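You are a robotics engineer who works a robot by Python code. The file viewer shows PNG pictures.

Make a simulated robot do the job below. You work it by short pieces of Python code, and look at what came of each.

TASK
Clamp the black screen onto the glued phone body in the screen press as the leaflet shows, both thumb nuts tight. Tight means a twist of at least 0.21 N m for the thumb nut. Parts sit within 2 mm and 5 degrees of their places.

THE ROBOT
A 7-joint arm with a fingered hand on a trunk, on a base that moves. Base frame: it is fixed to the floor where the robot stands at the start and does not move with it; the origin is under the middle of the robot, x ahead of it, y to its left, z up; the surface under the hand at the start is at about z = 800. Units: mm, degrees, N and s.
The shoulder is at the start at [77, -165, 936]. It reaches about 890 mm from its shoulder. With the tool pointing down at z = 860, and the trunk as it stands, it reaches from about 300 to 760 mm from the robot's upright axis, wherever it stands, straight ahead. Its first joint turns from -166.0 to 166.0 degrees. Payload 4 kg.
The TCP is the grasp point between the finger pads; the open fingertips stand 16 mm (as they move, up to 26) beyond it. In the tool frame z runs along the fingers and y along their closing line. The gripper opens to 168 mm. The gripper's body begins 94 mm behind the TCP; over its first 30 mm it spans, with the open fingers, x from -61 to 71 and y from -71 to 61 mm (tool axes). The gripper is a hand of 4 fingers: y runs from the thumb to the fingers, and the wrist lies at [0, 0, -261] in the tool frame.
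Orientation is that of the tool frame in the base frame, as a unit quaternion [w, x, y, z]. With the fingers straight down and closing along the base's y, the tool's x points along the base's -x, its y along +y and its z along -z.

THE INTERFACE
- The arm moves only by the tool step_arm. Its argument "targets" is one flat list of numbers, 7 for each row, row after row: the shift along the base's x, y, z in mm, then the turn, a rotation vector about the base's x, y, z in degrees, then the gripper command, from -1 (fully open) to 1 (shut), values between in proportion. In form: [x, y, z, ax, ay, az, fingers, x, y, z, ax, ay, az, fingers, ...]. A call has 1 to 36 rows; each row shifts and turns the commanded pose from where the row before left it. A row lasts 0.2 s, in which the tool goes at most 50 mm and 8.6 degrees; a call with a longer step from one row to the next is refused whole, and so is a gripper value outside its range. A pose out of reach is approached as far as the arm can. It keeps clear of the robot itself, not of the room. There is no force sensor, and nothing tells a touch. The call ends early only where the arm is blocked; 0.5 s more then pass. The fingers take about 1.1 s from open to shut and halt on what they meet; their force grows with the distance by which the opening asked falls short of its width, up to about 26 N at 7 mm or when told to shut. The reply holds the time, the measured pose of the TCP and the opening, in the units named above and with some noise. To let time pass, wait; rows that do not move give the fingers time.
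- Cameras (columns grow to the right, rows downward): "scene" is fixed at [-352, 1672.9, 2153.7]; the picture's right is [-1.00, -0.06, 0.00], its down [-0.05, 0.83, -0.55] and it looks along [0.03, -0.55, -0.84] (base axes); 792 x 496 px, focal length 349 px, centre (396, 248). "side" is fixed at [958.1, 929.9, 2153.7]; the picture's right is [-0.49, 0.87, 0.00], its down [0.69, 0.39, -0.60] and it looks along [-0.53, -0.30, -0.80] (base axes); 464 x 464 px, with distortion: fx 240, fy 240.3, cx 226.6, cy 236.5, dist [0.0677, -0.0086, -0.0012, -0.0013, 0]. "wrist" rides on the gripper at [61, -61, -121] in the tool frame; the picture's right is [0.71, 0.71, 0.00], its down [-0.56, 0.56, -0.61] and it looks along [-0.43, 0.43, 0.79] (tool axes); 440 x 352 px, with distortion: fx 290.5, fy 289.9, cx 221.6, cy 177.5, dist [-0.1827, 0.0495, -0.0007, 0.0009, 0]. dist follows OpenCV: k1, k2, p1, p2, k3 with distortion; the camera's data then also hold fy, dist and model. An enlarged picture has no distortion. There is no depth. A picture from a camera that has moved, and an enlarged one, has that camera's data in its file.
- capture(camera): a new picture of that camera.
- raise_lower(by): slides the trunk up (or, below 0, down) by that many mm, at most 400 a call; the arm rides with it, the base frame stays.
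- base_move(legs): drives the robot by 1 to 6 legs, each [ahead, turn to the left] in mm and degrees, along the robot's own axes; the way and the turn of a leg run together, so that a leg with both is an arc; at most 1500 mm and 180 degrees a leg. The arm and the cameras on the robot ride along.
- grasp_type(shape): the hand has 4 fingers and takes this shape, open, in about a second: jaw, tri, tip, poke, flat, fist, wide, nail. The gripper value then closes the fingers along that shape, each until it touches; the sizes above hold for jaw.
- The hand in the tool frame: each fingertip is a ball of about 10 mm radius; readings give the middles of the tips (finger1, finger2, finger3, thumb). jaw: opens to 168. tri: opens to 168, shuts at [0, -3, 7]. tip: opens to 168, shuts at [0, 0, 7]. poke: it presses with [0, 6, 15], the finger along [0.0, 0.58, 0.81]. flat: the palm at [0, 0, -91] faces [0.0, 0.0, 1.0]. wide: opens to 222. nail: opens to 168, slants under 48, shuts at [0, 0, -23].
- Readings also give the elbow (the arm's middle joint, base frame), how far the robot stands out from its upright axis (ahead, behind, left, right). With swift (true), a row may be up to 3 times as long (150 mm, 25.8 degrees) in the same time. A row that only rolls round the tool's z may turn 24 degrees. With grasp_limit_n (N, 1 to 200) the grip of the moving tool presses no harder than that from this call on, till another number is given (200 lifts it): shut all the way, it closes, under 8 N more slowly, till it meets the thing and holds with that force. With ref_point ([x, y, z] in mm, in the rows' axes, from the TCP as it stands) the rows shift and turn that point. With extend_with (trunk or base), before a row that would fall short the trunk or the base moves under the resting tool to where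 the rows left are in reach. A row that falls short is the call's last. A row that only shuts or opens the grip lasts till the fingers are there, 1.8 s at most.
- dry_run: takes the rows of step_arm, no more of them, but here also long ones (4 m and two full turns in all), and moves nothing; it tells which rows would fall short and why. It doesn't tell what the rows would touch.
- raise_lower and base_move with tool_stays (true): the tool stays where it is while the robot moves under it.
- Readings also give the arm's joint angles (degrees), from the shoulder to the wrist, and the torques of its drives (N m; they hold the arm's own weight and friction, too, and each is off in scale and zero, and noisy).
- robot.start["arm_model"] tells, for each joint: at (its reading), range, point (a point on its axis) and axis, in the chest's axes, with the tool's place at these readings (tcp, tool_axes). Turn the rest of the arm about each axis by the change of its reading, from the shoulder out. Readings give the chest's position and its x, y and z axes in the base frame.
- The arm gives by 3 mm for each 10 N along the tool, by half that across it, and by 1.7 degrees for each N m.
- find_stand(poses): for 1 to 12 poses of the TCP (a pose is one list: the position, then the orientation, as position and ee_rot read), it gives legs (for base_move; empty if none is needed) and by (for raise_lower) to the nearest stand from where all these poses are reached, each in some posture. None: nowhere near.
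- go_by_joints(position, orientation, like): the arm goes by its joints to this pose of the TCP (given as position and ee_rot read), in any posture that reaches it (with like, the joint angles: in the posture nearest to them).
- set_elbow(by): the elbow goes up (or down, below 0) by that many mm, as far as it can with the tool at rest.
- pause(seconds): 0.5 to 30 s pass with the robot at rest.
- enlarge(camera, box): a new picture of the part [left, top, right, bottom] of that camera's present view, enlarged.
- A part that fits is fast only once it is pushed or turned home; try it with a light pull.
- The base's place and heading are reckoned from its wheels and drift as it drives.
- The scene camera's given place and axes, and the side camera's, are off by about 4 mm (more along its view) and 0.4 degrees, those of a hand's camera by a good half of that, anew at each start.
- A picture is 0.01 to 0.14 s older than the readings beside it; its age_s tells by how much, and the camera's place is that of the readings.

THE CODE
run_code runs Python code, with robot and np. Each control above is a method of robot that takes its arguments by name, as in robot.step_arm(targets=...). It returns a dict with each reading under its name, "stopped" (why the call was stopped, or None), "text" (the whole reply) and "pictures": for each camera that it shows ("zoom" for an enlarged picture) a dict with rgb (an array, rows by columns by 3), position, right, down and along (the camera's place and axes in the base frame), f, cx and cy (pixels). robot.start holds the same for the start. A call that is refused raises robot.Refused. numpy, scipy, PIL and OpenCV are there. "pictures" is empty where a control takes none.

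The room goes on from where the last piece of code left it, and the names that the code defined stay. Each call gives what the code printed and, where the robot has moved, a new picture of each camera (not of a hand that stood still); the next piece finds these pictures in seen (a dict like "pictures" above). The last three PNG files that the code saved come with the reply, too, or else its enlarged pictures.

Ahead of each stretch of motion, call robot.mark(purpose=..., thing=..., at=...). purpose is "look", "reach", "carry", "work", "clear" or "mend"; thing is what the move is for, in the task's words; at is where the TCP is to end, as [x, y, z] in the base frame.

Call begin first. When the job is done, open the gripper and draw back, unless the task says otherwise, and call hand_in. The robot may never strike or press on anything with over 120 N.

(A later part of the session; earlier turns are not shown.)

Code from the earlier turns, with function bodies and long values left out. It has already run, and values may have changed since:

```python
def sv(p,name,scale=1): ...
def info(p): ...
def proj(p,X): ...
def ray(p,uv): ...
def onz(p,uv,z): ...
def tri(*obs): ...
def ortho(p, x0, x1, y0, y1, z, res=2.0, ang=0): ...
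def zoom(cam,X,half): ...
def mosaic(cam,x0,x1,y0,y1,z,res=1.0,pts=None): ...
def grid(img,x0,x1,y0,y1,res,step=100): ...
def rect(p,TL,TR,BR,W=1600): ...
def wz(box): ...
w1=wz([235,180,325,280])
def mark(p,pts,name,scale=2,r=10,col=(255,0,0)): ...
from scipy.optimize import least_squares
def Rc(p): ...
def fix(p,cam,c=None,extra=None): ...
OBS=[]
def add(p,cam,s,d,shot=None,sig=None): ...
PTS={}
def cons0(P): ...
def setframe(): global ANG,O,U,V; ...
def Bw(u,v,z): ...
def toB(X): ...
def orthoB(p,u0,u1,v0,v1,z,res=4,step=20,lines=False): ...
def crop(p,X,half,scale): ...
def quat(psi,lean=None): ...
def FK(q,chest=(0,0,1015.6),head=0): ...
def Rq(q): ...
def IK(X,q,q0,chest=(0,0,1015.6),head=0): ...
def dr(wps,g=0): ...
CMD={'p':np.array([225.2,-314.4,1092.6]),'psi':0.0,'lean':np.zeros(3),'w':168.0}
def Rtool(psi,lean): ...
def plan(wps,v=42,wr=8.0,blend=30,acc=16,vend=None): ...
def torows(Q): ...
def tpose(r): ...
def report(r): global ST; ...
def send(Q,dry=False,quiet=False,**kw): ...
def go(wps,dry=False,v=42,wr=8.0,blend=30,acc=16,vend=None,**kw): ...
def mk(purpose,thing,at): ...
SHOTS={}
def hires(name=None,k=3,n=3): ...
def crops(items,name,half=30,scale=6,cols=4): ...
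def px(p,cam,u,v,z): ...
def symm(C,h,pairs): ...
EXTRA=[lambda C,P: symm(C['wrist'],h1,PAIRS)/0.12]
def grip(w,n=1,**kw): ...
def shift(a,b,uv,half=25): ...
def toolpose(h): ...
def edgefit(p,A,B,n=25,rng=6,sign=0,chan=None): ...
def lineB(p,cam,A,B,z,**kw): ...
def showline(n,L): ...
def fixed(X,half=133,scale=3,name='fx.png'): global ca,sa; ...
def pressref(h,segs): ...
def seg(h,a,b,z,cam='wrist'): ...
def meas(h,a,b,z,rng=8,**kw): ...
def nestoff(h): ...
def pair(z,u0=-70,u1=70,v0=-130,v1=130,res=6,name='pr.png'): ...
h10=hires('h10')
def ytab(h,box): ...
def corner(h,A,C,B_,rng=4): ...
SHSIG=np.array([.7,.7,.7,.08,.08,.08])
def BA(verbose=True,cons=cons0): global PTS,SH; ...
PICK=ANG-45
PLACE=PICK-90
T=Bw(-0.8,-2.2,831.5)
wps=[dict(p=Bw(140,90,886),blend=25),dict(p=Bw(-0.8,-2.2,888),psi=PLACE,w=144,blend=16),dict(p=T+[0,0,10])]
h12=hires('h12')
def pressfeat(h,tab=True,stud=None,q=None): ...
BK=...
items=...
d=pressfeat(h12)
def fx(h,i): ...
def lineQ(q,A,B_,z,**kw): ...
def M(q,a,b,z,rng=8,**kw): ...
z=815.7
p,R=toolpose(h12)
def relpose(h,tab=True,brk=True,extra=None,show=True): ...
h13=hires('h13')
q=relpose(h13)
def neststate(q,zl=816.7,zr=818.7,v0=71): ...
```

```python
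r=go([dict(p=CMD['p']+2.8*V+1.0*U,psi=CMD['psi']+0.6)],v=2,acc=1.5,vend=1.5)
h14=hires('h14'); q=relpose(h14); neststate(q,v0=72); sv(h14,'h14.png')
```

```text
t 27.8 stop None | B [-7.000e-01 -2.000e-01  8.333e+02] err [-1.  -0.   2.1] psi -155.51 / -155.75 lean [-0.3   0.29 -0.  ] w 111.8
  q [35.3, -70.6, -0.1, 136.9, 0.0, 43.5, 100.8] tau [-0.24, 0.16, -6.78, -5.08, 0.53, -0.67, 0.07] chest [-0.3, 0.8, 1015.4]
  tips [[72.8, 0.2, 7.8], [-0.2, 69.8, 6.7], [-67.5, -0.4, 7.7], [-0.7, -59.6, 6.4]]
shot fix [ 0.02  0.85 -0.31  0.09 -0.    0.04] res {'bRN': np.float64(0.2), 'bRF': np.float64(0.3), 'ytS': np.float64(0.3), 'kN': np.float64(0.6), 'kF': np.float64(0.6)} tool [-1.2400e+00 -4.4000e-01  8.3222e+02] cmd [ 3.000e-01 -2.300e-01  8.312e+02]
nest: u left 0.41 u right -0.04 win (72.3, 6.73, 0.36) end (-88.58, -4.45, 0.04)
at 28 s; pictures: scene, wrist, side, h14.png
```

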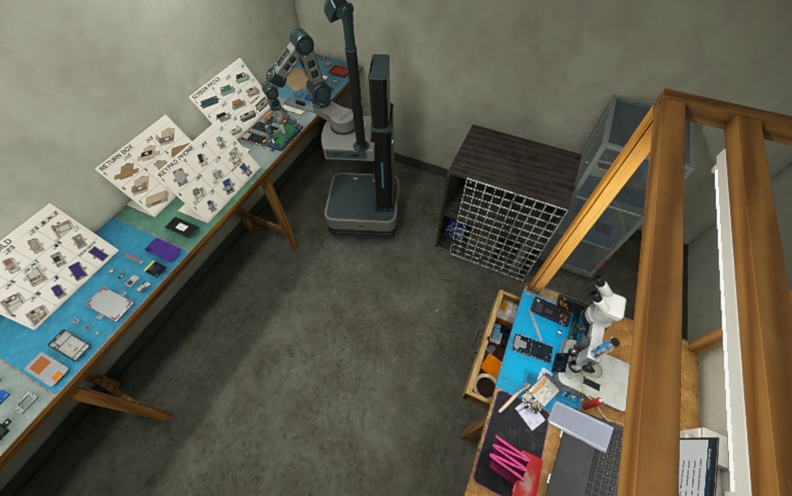

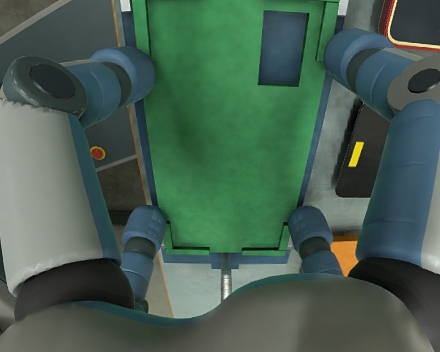

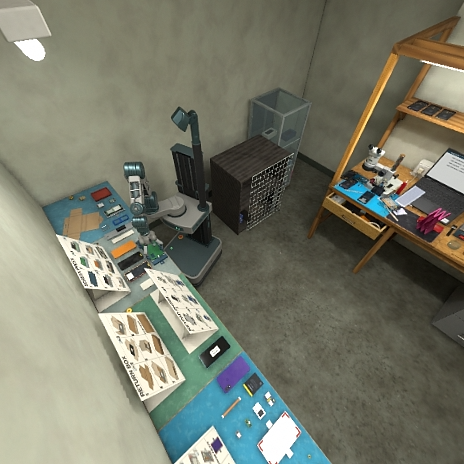

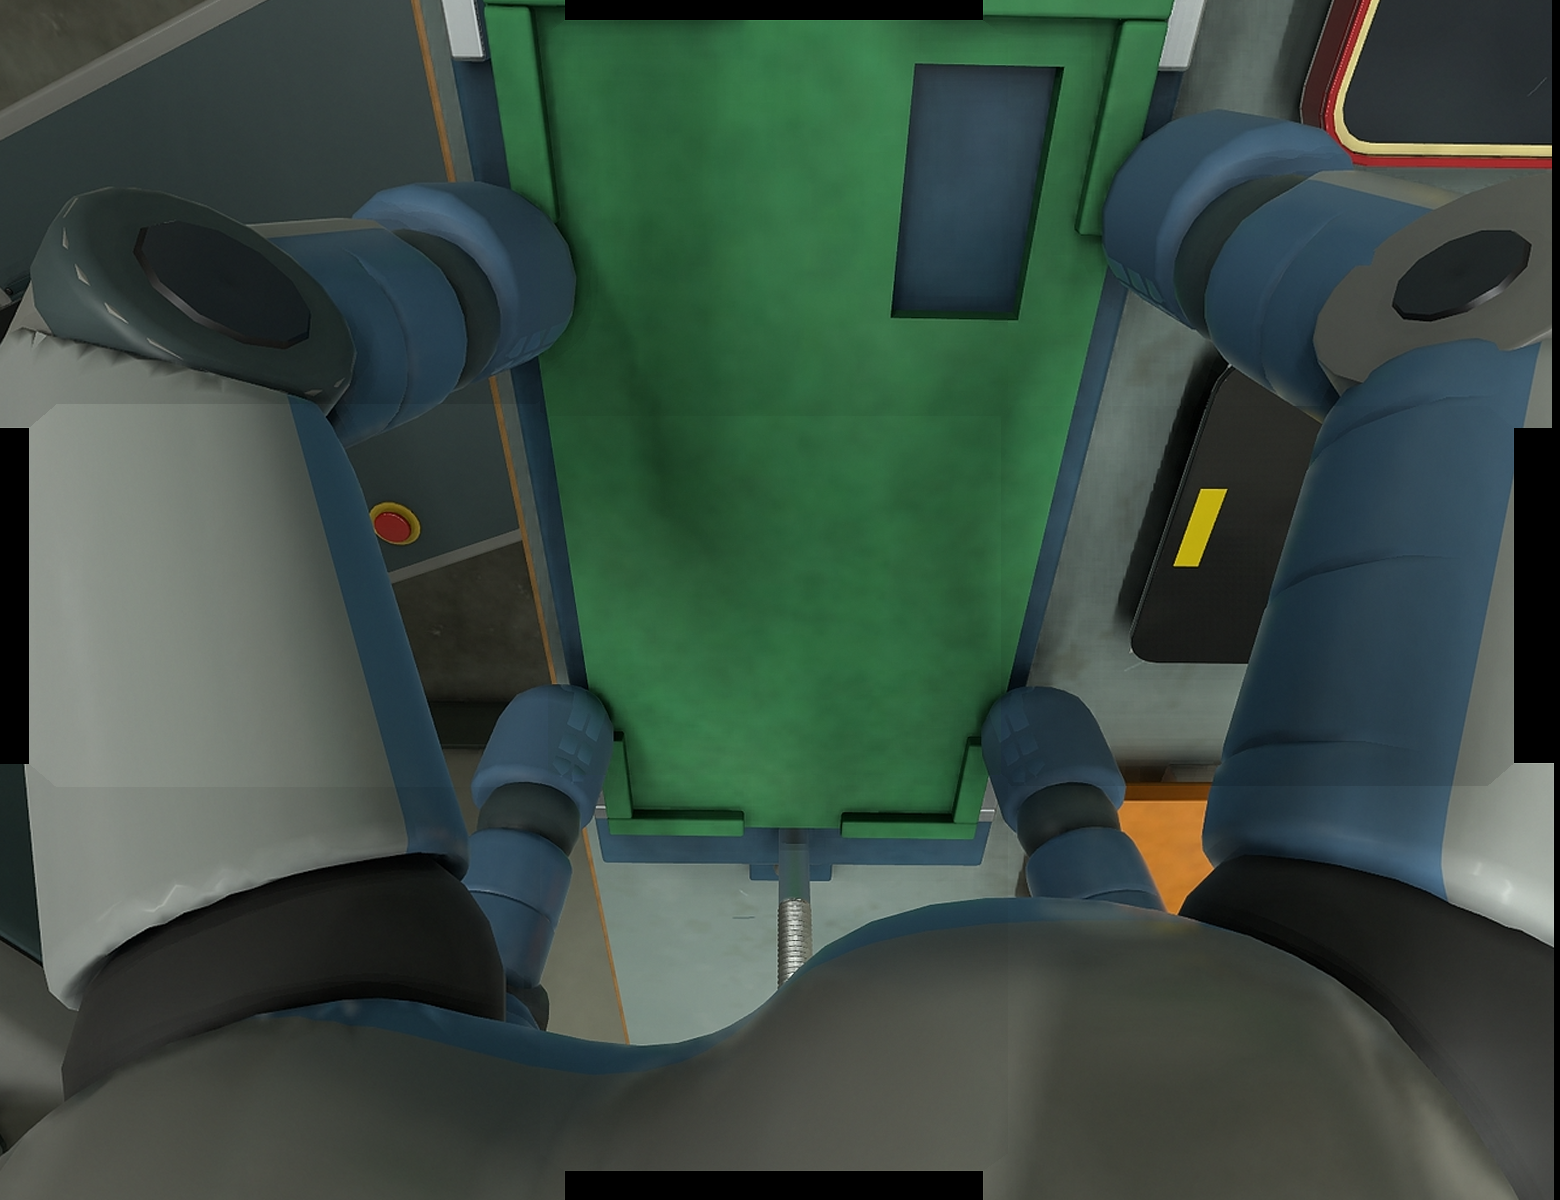

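```python
r=go([dict(p=CMD['p']+2.5*V)],v=2,acc=1.5,vend=1.5,grasp_limit_n=5)
h15=hires('h15'); q=relpose(h15); sv(h15,'h15.png')
def win(q,v0): return M(q,(15,v0),(23,v0),816,12,chan=(0,1,-1),sign=1),M(q,(15,v0),(23,v0),816,12,chan=(0,1,-1),sign=-1)
print(win(h13['q'],70),win(h14['q'],70),win(q,71),win(fx(h10,10),72))
neststate(q,v0=72)
```

```text
t 28.7 stop None | B [-1.200e+00  7.000e-01  8.345e+02] err [-1.5 -1.5  3.3] psi -155.51 / -155.75 lean [-0.43  0.38 -0.  ] w 112.0
  q [34.9, -70.6, 0.0, 136.7, 0.3, 43.9, 100.9] tau [-0.66, 0.22, -6.4, -6.02, -0.02, -1.52, 0.11] chest [-0.5, 1.1, 1015.2]
  tips [[72.8, 0.2, 7.8], [0.2, 68.6, 6.7], [-67.5, -0.4, 7.7], [0.5, -60.2, 6.9]]
shot fix [ 0.53 -0.65  0.22 -0.   -0.03  0.02] res {'bRN': np.float64(0.3), 'bRF': np.float64(0.1), 'ytS': np.float64(0.3), 'kN': np.float64(0.3), 'kF': np.float64(0.3)} tool [-1.4800e+00  4.7000e-01  8.3271e+02] cmd [3.000e-01 2.270e+00 8.312e+02]
((70.55, 2.89, 0.48), (69.18, -0.77, 0.02)) ((70.72, 2.66, 0.39), (69.4, -0.43, 0.02)) ((71.32, 5.03, 0.57), (69.7, -0.13, 0.01)) ((72.75, -0.71, 0.21), (72.11, 0.22, 0.01))
nest: u left 0.32 u right -0.08 win (73.03, 2.89, 0.16) end (-88.09, 1.91, 0.03)
at 29 s; pictures: scene, wrist, side, h15.png
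```

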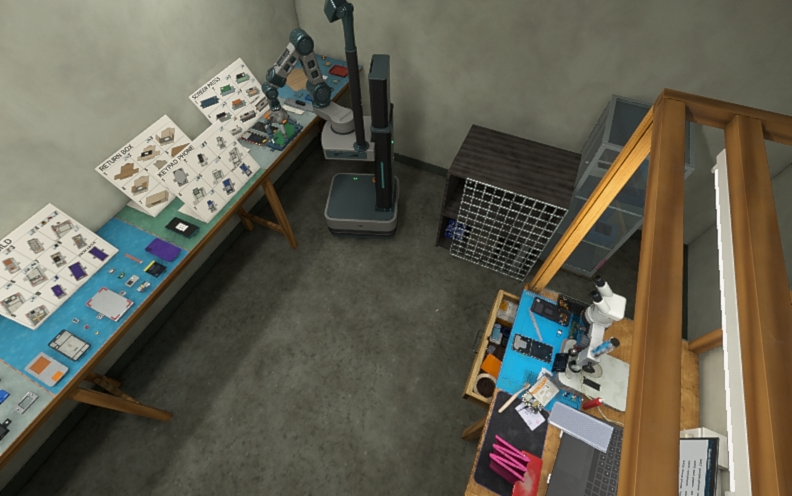

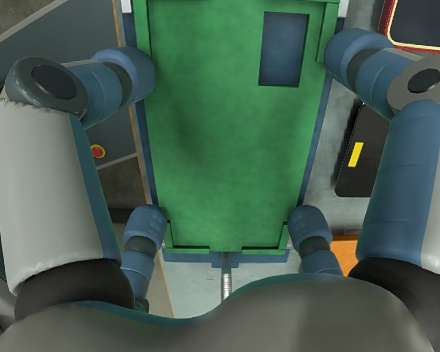

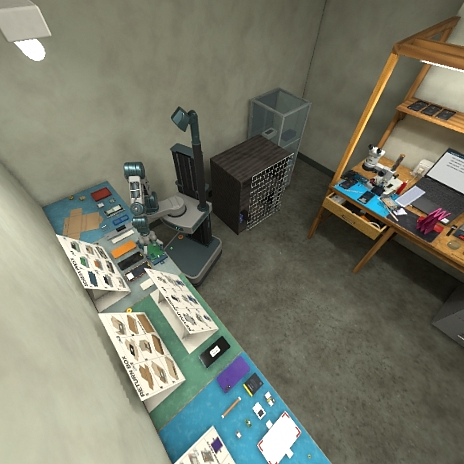

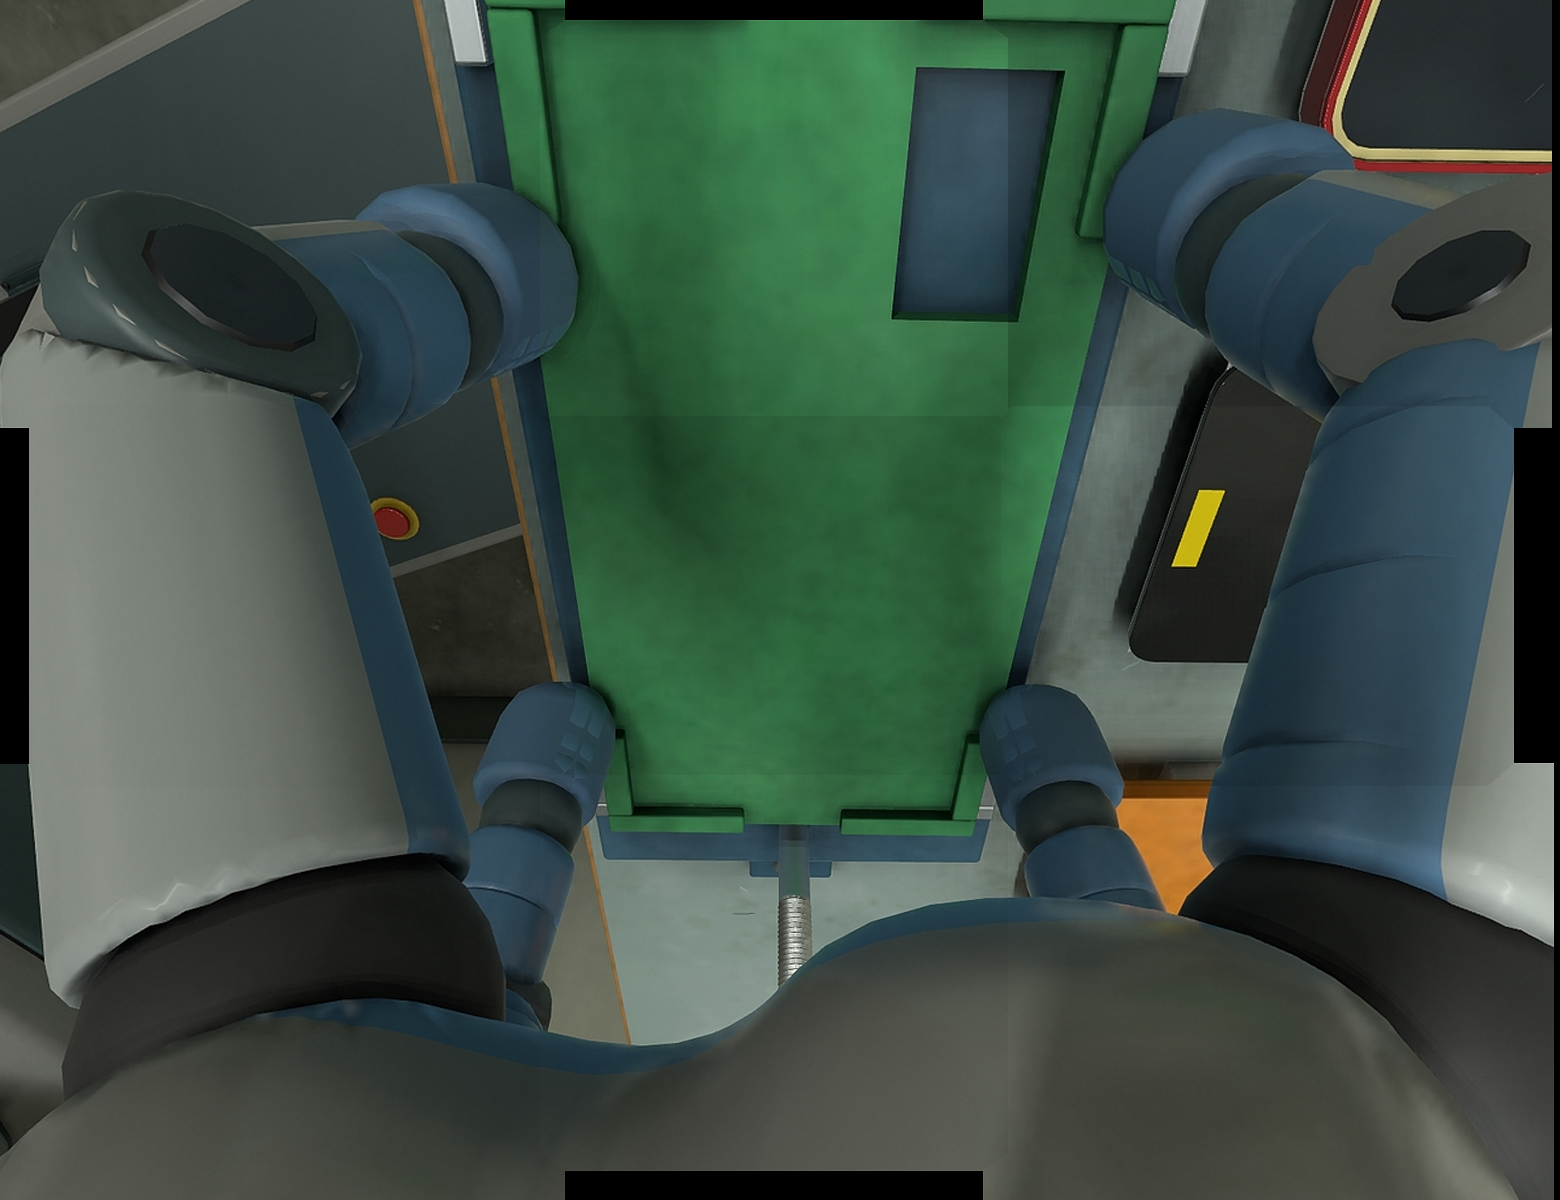

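```python
r=go([dict(p=CMD['p']+[0,0,2.0])],v=2,acc=2,vend=2)
h16=hires('h16'); q=relpose(h16); sv(h16,'h16.png')
print(win(q,71)); neststate(q,v0=72)
```

```text
t 29.0 stop None | B [-1.000e+00  7.000e-01  8.346e+02] err [-1.3 -1.6  1.4] psi -155.4 / -155.75 lean [-0.32  0.4   0.  ] w 112.0
  q [35.0, -70.5, -0.1, 136.7, 0.2, 43.9, 100.8] tau [-0.2, 0.35, -7.42, -6.75, 0.25, -1.21, 0.05] chest [-0.4, 1.1, 1015.2]
  tips [[72.8, 0.2, 7.8], [0.2, 68.6, 6.7], [-67.5, -0.4, 7.7], [0.5, -60.2, 6.9]]
shot fix [ 0.53 -0.64  0.21 -0.01 -0.03  0.01] res {'bRN': np.float64(0.3), 'bRF': np.float64(0.1), 'ytS': np.float64(0.3), 'kN': np.float64(0.2), 'kF': np.float64(0.3)} tool [-1.4300e+00  4.8000e-01  8.3279e+02] cmd [3.000e-01 2.270e+00 8.332e+02]
((71.38, 2.91, 0.51), (69.71, -0.24, 0.01))
nest: u left 0.32 u right -0.08 win (72.88, 2.74, 0.07) end (-88.12, -0.0, 0.0)
at 29 s; pictures: scene, wrist, side, h16.png
```

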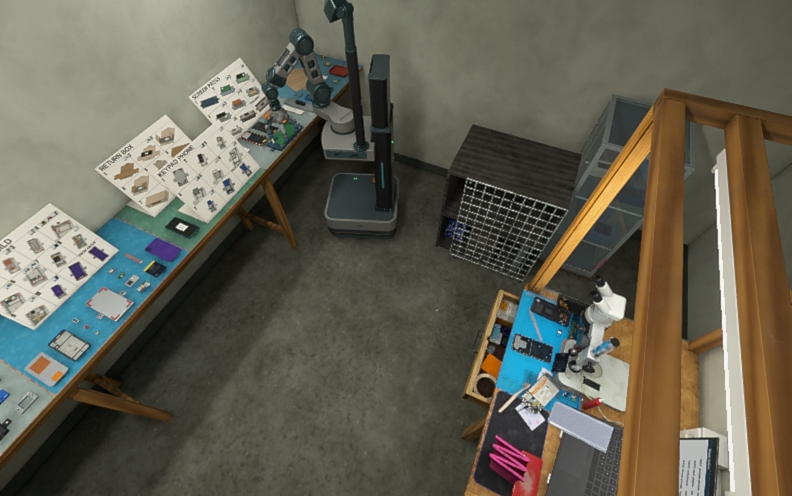

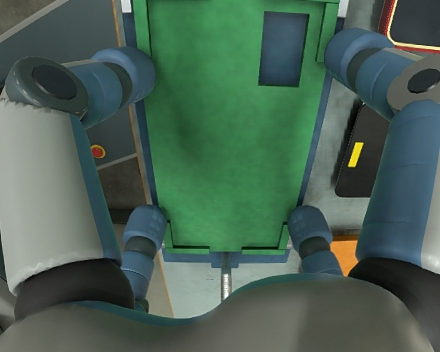

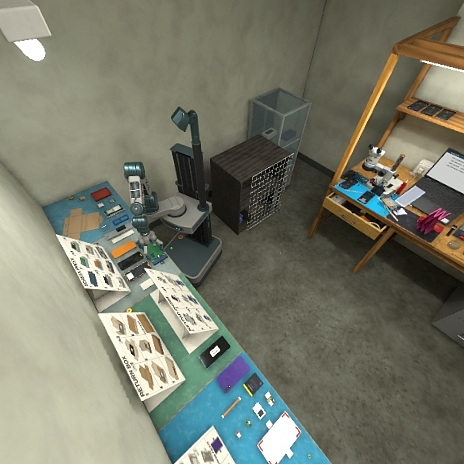

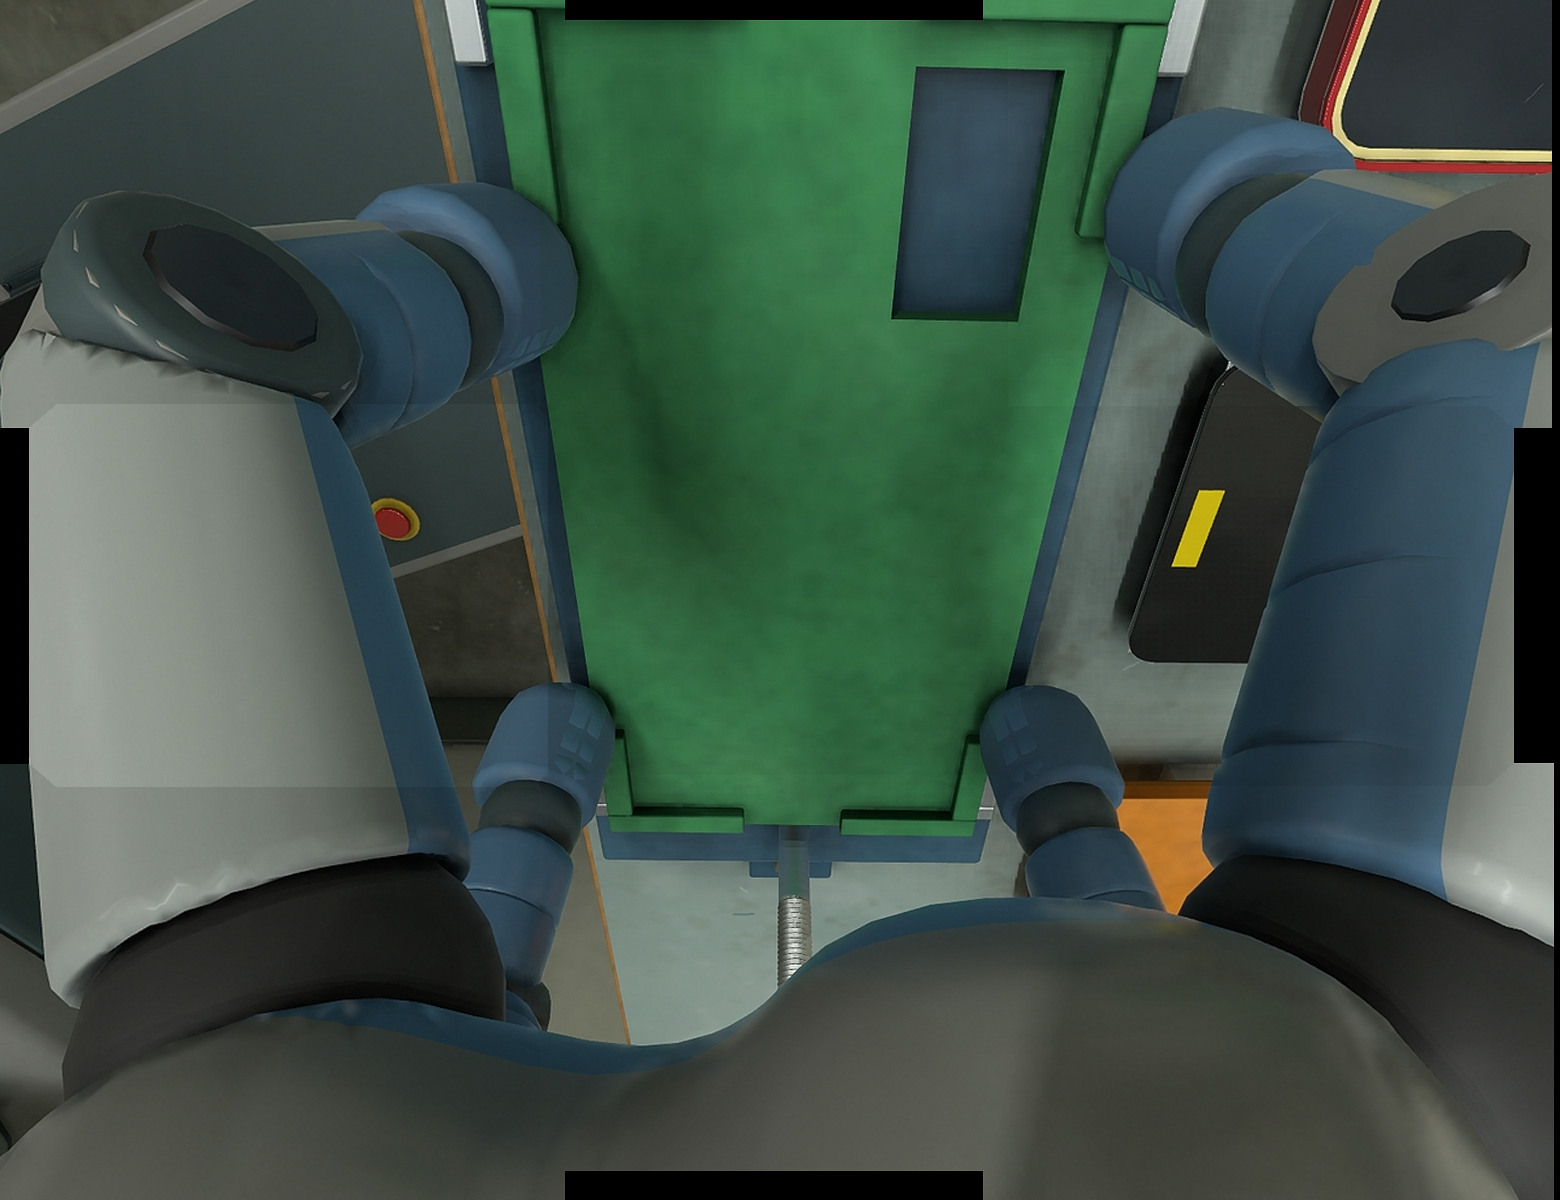

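```python
r=robot.pause(seconds=0.6); report(r)
h17=hires('h17'); q=relpose(h17); sv(h17,'h17.png')
print(win(q,71)); neststate(q,v0=72)
fixed(Bw(0,0,820)); pair(816,-60,60,-120,120)
```

```text
t 29.6 stop None | B [ -1.3   1.1 834.9] err [-1.6 -1.2  1.7] psi -155.4 / -155.75 lean [-0.52  0.24  0.  ] w 112.1
  q [34.8, -70.7, -0.2, 136.7, 0.5, 44.0, 101.0] tau [-0.01, -0.36, -7.23, -5.84, 0.05, -1.03, 0.11] chest [-0.2, 1.2, 1015.2]
  tips [[72.8, 0.2, 7.8], [0.2, 68.6, 6.7], [-67.5, -0.4, 7.7], [0.5, -60.2, 6.9]]
shot fix [-0.06  0.25 -0.1  -0.    0.03 -0.03] res {'bRN': np.float64(0.5), 'bRF': np.float64(0.3), 'ytS': np.float64(0.5), 'kN': np.float64(0.2), 'kF': np.float64(0.2)} tool [ -1.51   0.95 833.08] cmd [3.000e-01 2.270e+00 8.332e+02]
((71.53, -1.15, 0.59), (69.97, -0.51, 0.02))
nest: u left 0.24 u right -0.19 win (73.23, -2.64, 0.34) end (-87.94, -0.01, 0.0)
at 30 s; pictures: scene, wrist, side, h17.png, fx.png, pr.png
```

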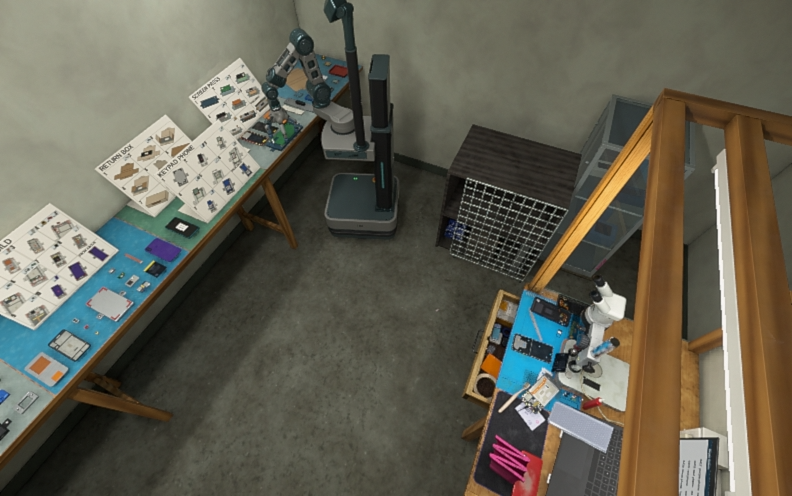

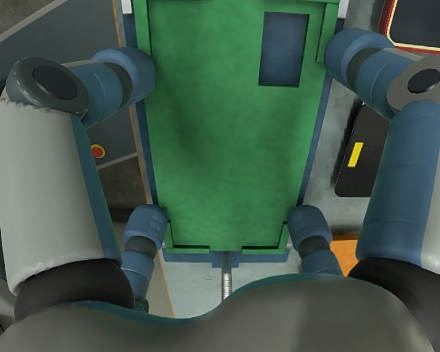

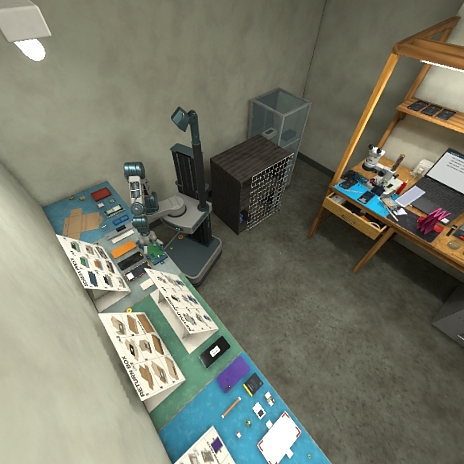

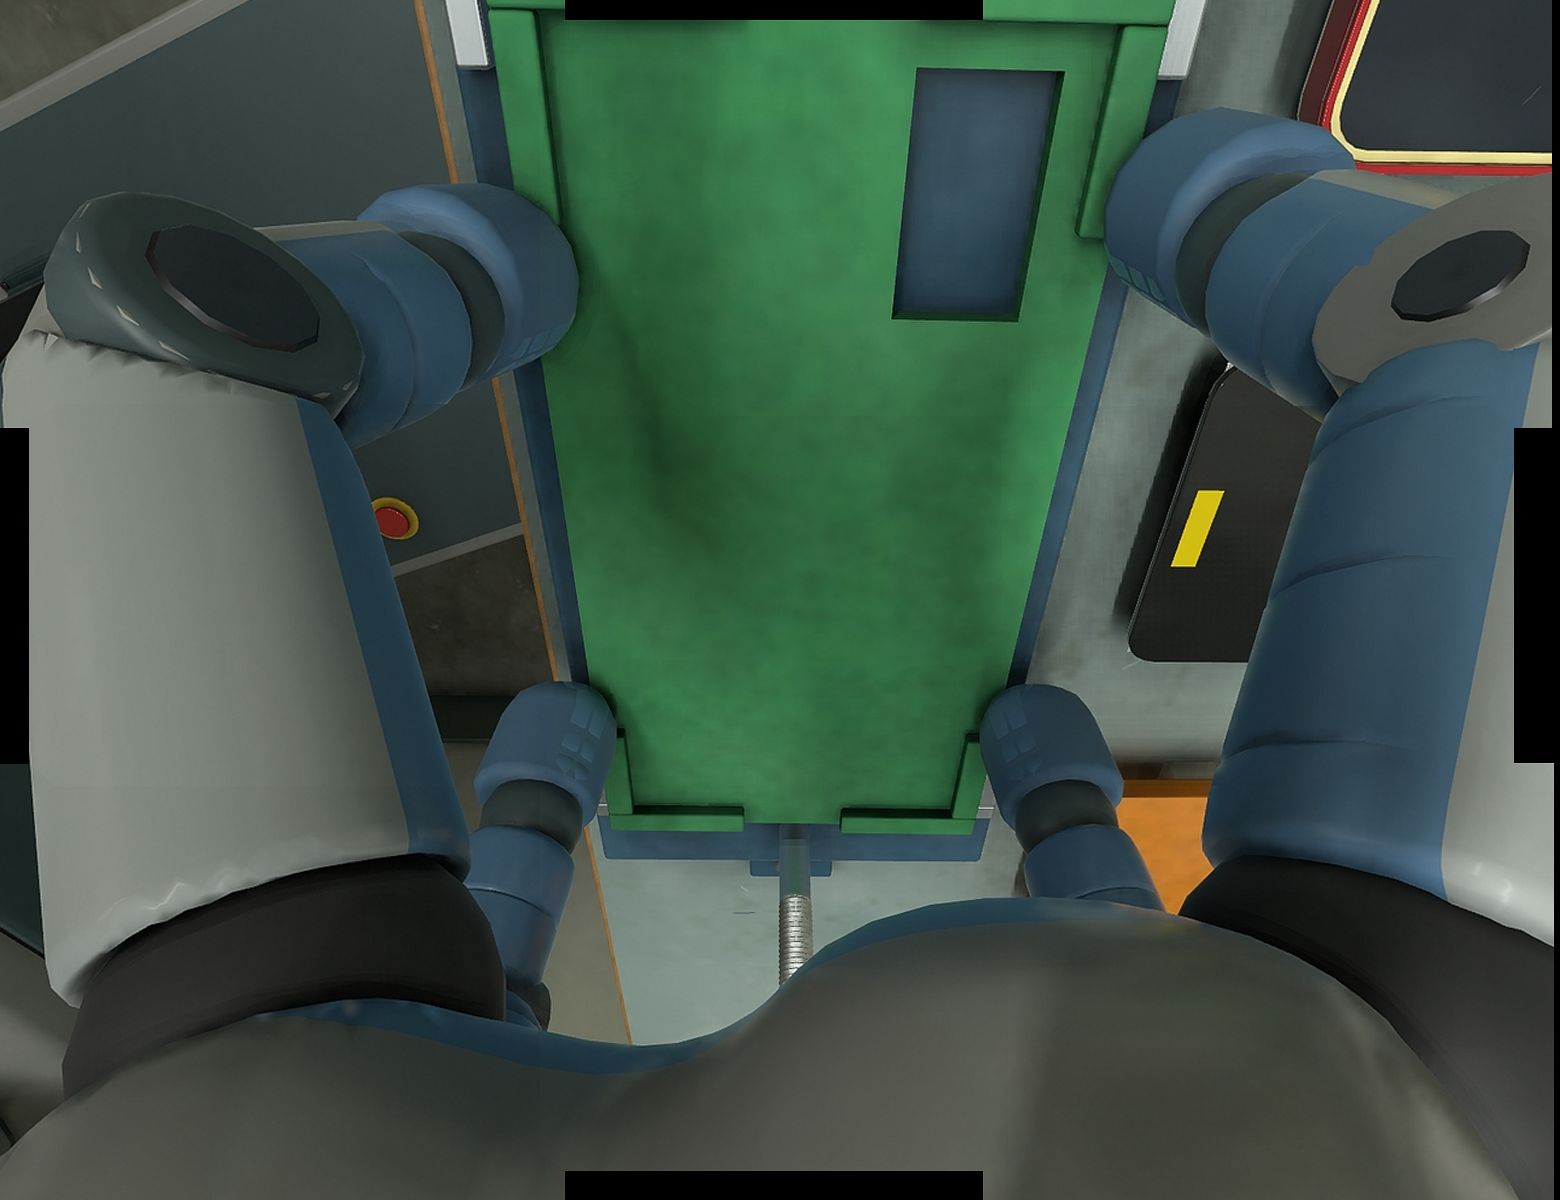

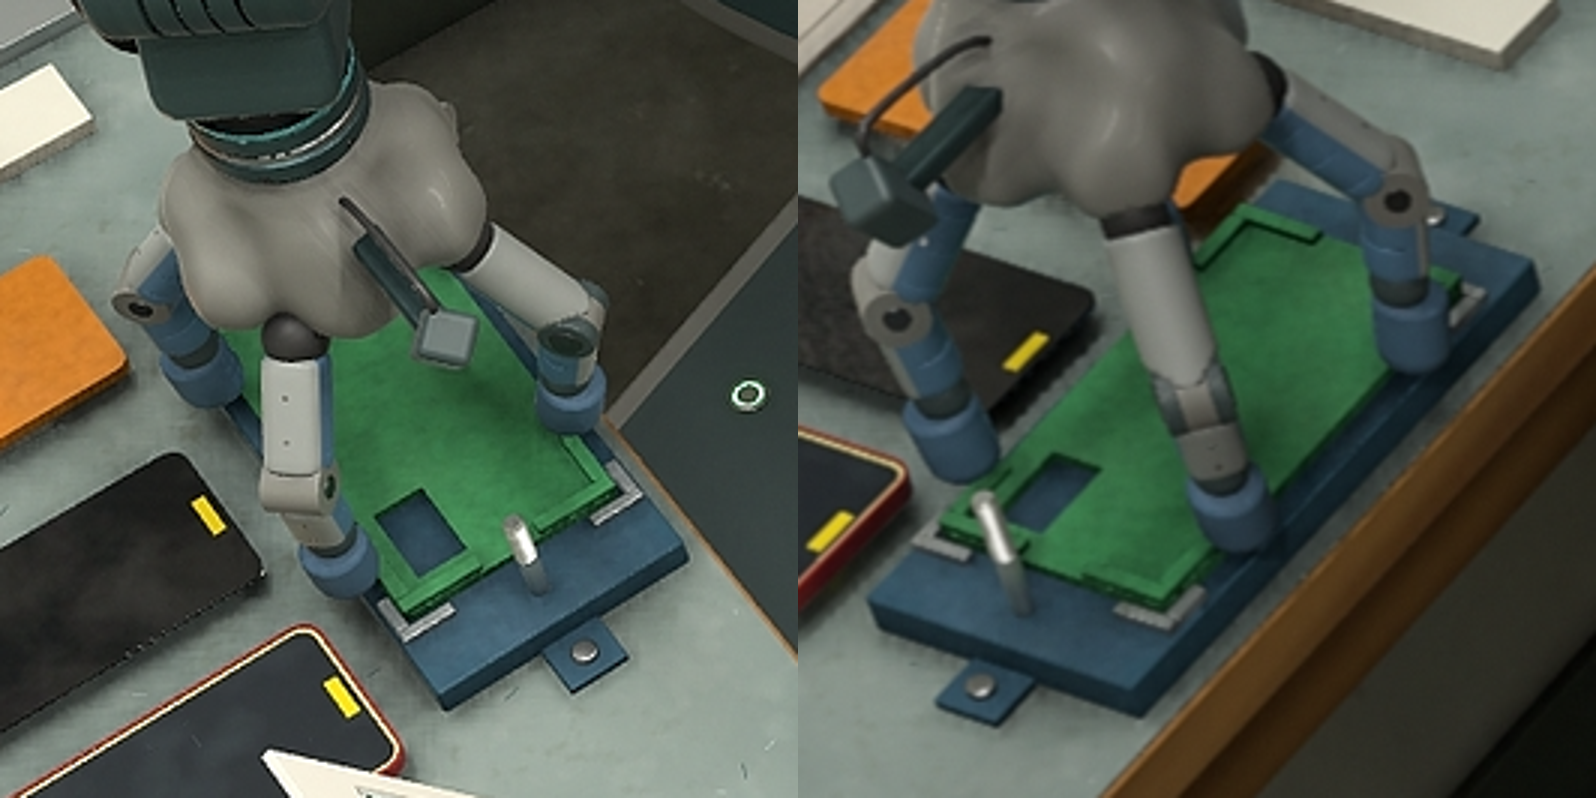

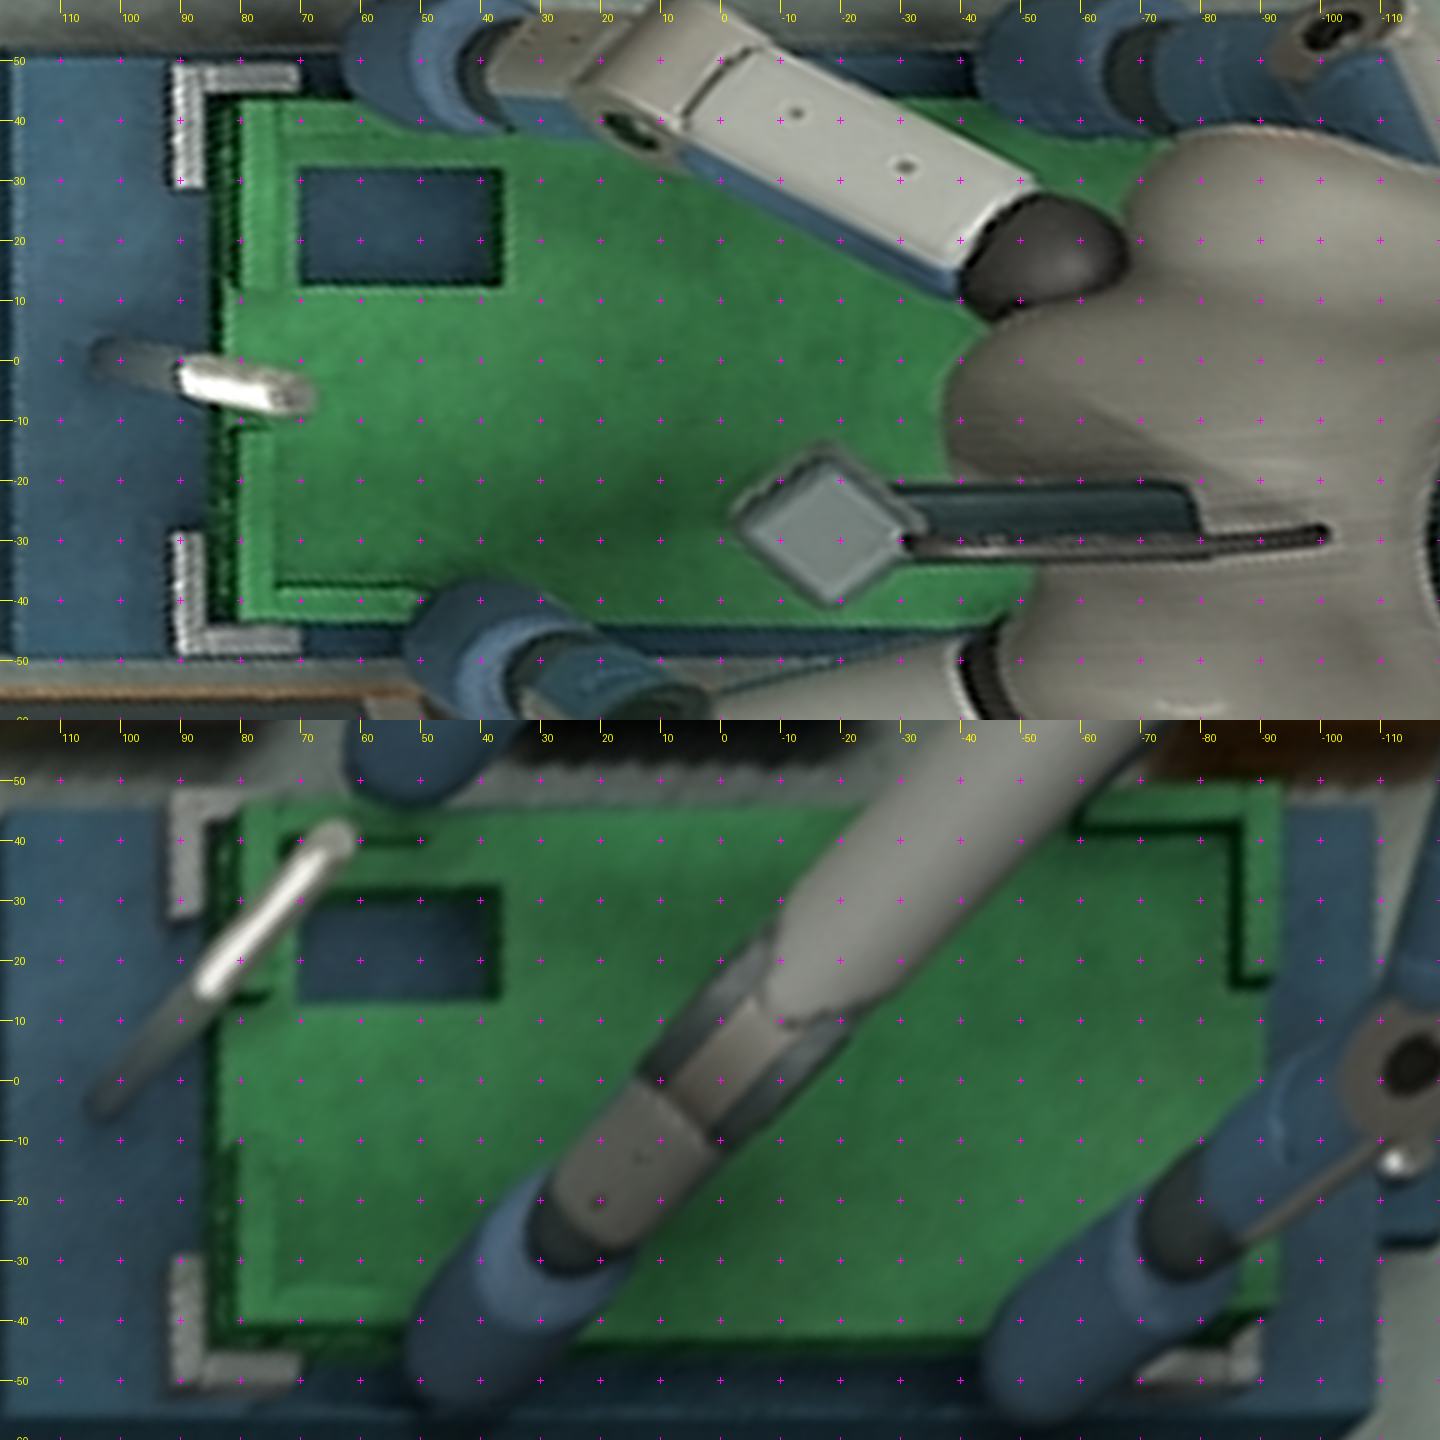

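```python
def nudge(du=0,dv=0,dz=0,dpsi=0,n=1,hold=2,**kw):
    a=np.r_[CMD['p'],CMD['psi'],CMD['lean'],CMD['w']]; b=a.copy(); b[:3]+=du*U+dv*V+[0,0,dz]; b[3]+=dpsi
    return send(np.array([a+(b-a)*min(1,k/n) for k in range(n+hold+1)]),**kw)
r=nudge(dv=1.5,dz=1.5,n=2)
h18=hires('h18'); q=relpose(h18); sv(h18,'h18.png')
print(win(q,71.5)); neststate(q,v0=72)
```

```text
t 30.5 stop None | B [ -1.3   3.1 836.1] err [-1.6 -0.6  1.4] psi -155.4 / -155.75 lean [-0.52  0.24  0.  ] w 110.2
  q [34.7, -70.6, -0.3, 136.5, 0.4, 44.3, 101.2] tau [0.06, 0.49, -7.77, -6.03, 0.36, -0.71, 0.1] chest [-0.1, 1.3, 1015.2]
  tips [[72.0, 0.7, 7.5], [-0.1, 65.7, 7.5], [-64.5, -0.4, 6.6], [0.5, -60.2, 6.9]]
shot fix [ 0.55 -1.03 -0.32 -0.04 -0.01  0.02] res {'bRN': np.float64(0.3), 'bRF': np.float64(0.3), 'ytS': np.float64(0.2), 'kN': np.float64(0.2), 'kF': np.float64(0.2)} tool [ -1.89   3.05 834.32] cmd [3.000e-01 3.770e+00 8.347e+02]
((72.54, -1.21, 0.18), (71.83, -0.19, 0.02))
nest: u left 0.09 u right -0.2 win (71.81, -0.28, 0.02) end (-84.84, 0.0, 0.0)
at 31 s; pictures: scene, wrist, side, h18.png
```

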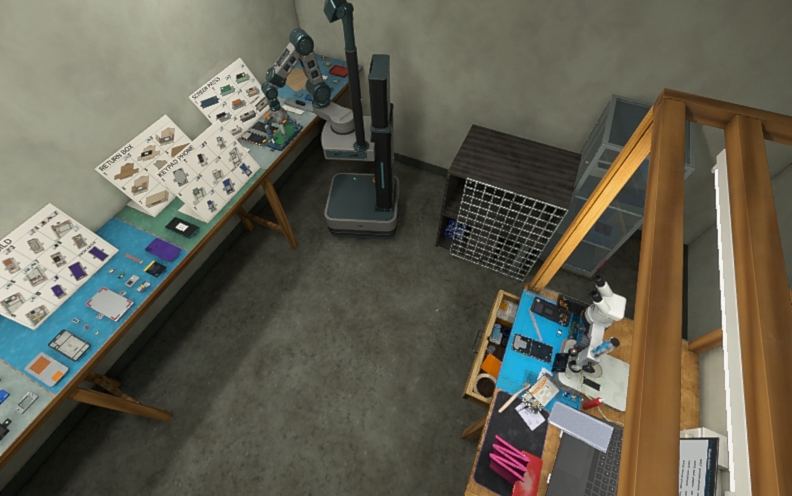

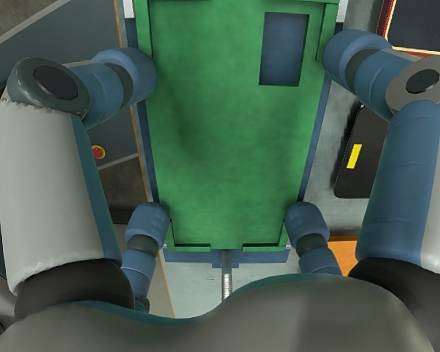

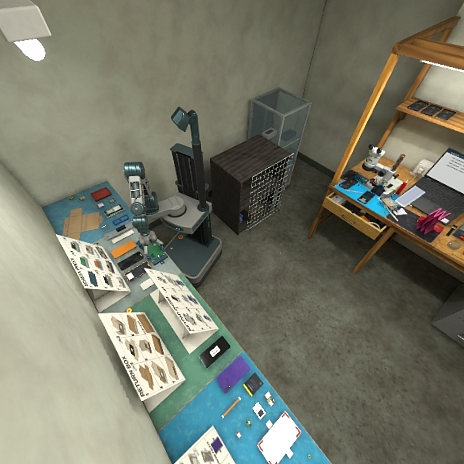

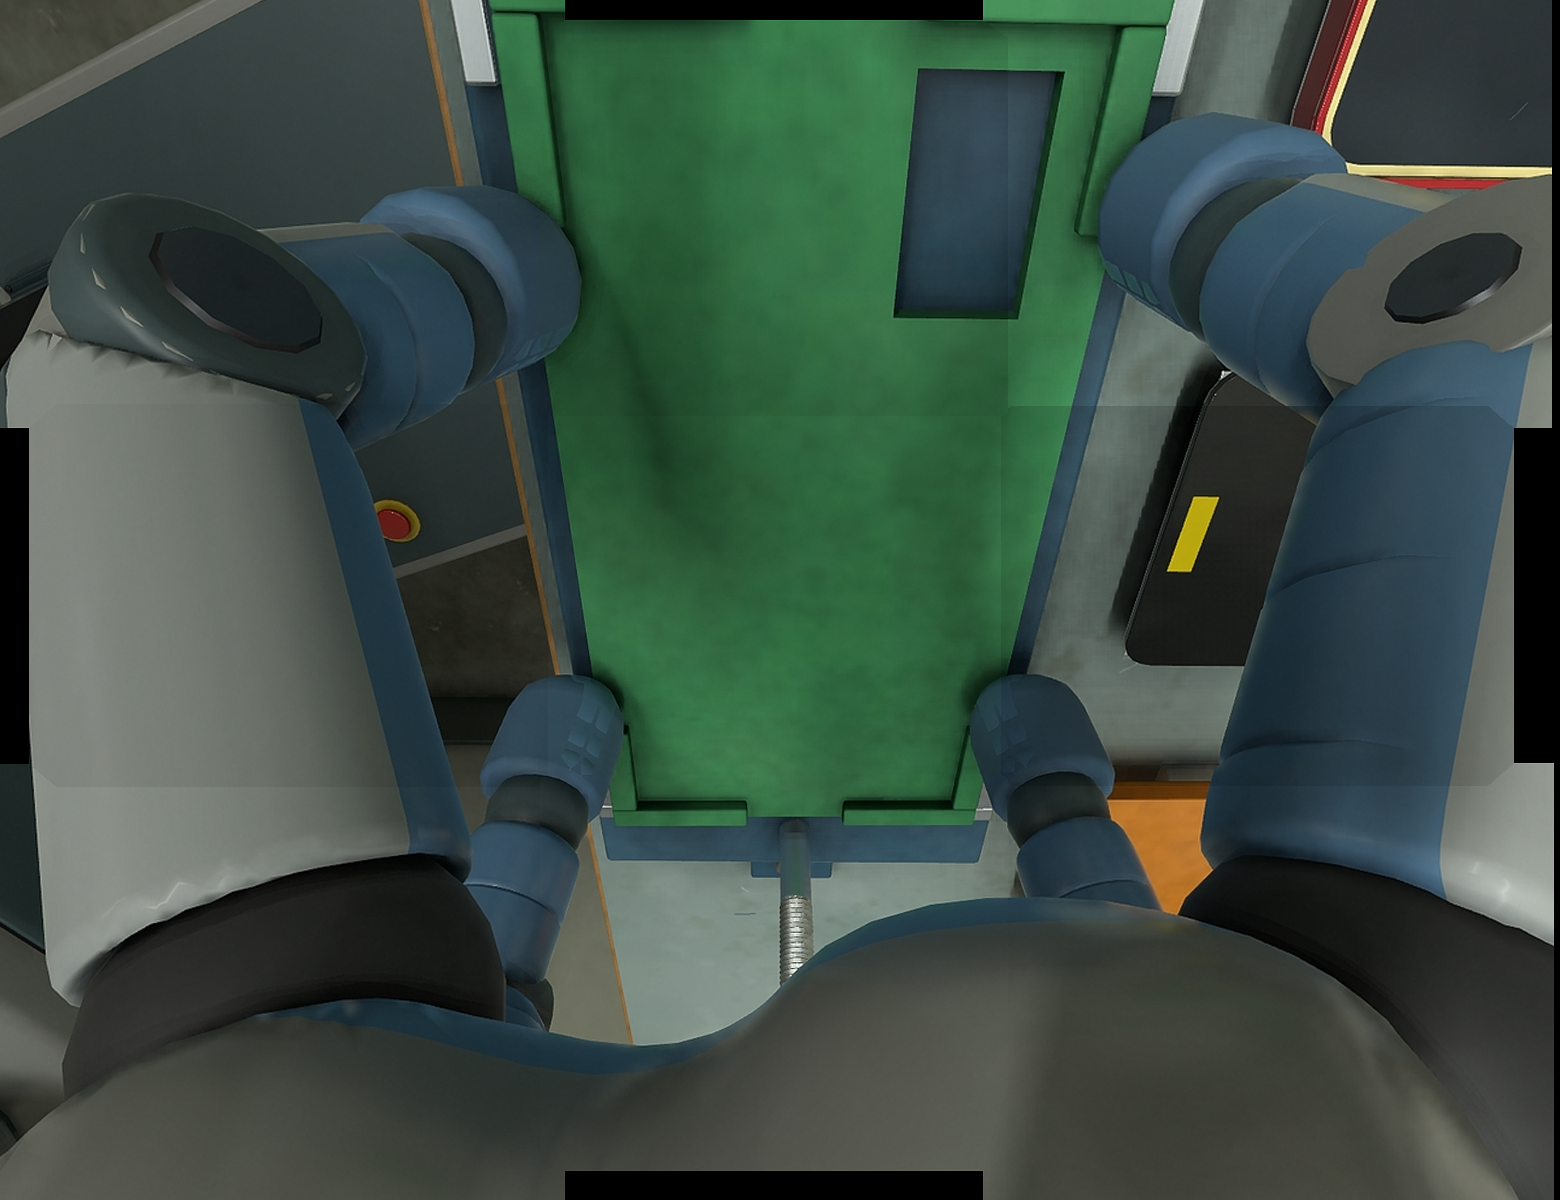

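```python
r=nudge(dv=0.7,n=1,hold=2)
r=grip(146)
h19=hires('h19'); q=relpose(h19); sv(h19,'h19.png')
print(win(q,72)); neststate(q,815.7,815.7,v0=72)
fixed(Bw(0,0,820)); pair(816,-60,60,-120,120)
```

```text
t 31.3 stop None | B [ -1.4   3.8 835.7] err [-1.7 -0.7  1. ] psi -155.18 / -155.75 lean [-0.27  0.17  0.  ] w 108.8
  q [34.7, -70.6, -0.2, 136.4, 0.2, 44.2, 101.0] tau [0.54, 0.69, -7.97, -6.68, 0.56, -1.01, 0.17] chest [-0.3, 1.3, 1015.2]
  tips [[72.0, 0.7, 7.5], [0.0, 65.2, 8.2], [-62.7, 0.0, 6.7], [0.4, -58.6, 6.5]]
t 32.3 stop None | B [ -1.2   3.8 835.4] err [-1.5 -0.6  0.7] psi -155.63 / -155.75 lean [-0.14  0.09  0.  ] w 145.7
  q [34.6, -70.4, -0.1, 136.3, 0.2, 44.0, 101.3] tau [-0.26, -0.17, -7.61, -5.01, 0.08, 0.03, -0.01] chest [1.4, 0.3, 1016.3]
  tips [[81.3, 0.4, 7.5], [0.1, 83.2, 6.9], [-81.6, 0.4, 6.9], [0.0, -82.9, 5.6]]
shot fix [-0.01 -0.04 -0.57 -0.06  0.01 -0.02] res {'bRN': np.float64(0.7), 'bRF': np.float64(0.3), 'ytS': np.float64(1.0), 'kN': np.float64(1.0), 'kF': np.float64(2.3)} tool [-4.1000e-01  4.9000e+00  8.3402e+02] cmd [3.000e-01 4.470e+00 8.347e+02]
((72.93, -2.17, 0.47), (72.54, -0.33, 0.02))
nest: u left 0.14 u right -0.03 win (72.56, -0.12, 0.02) end (-84.21, 1.94, 0.03)
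at 32 s; pictures: scene, wrist, side, h19.png, fx.png, pr.png
```

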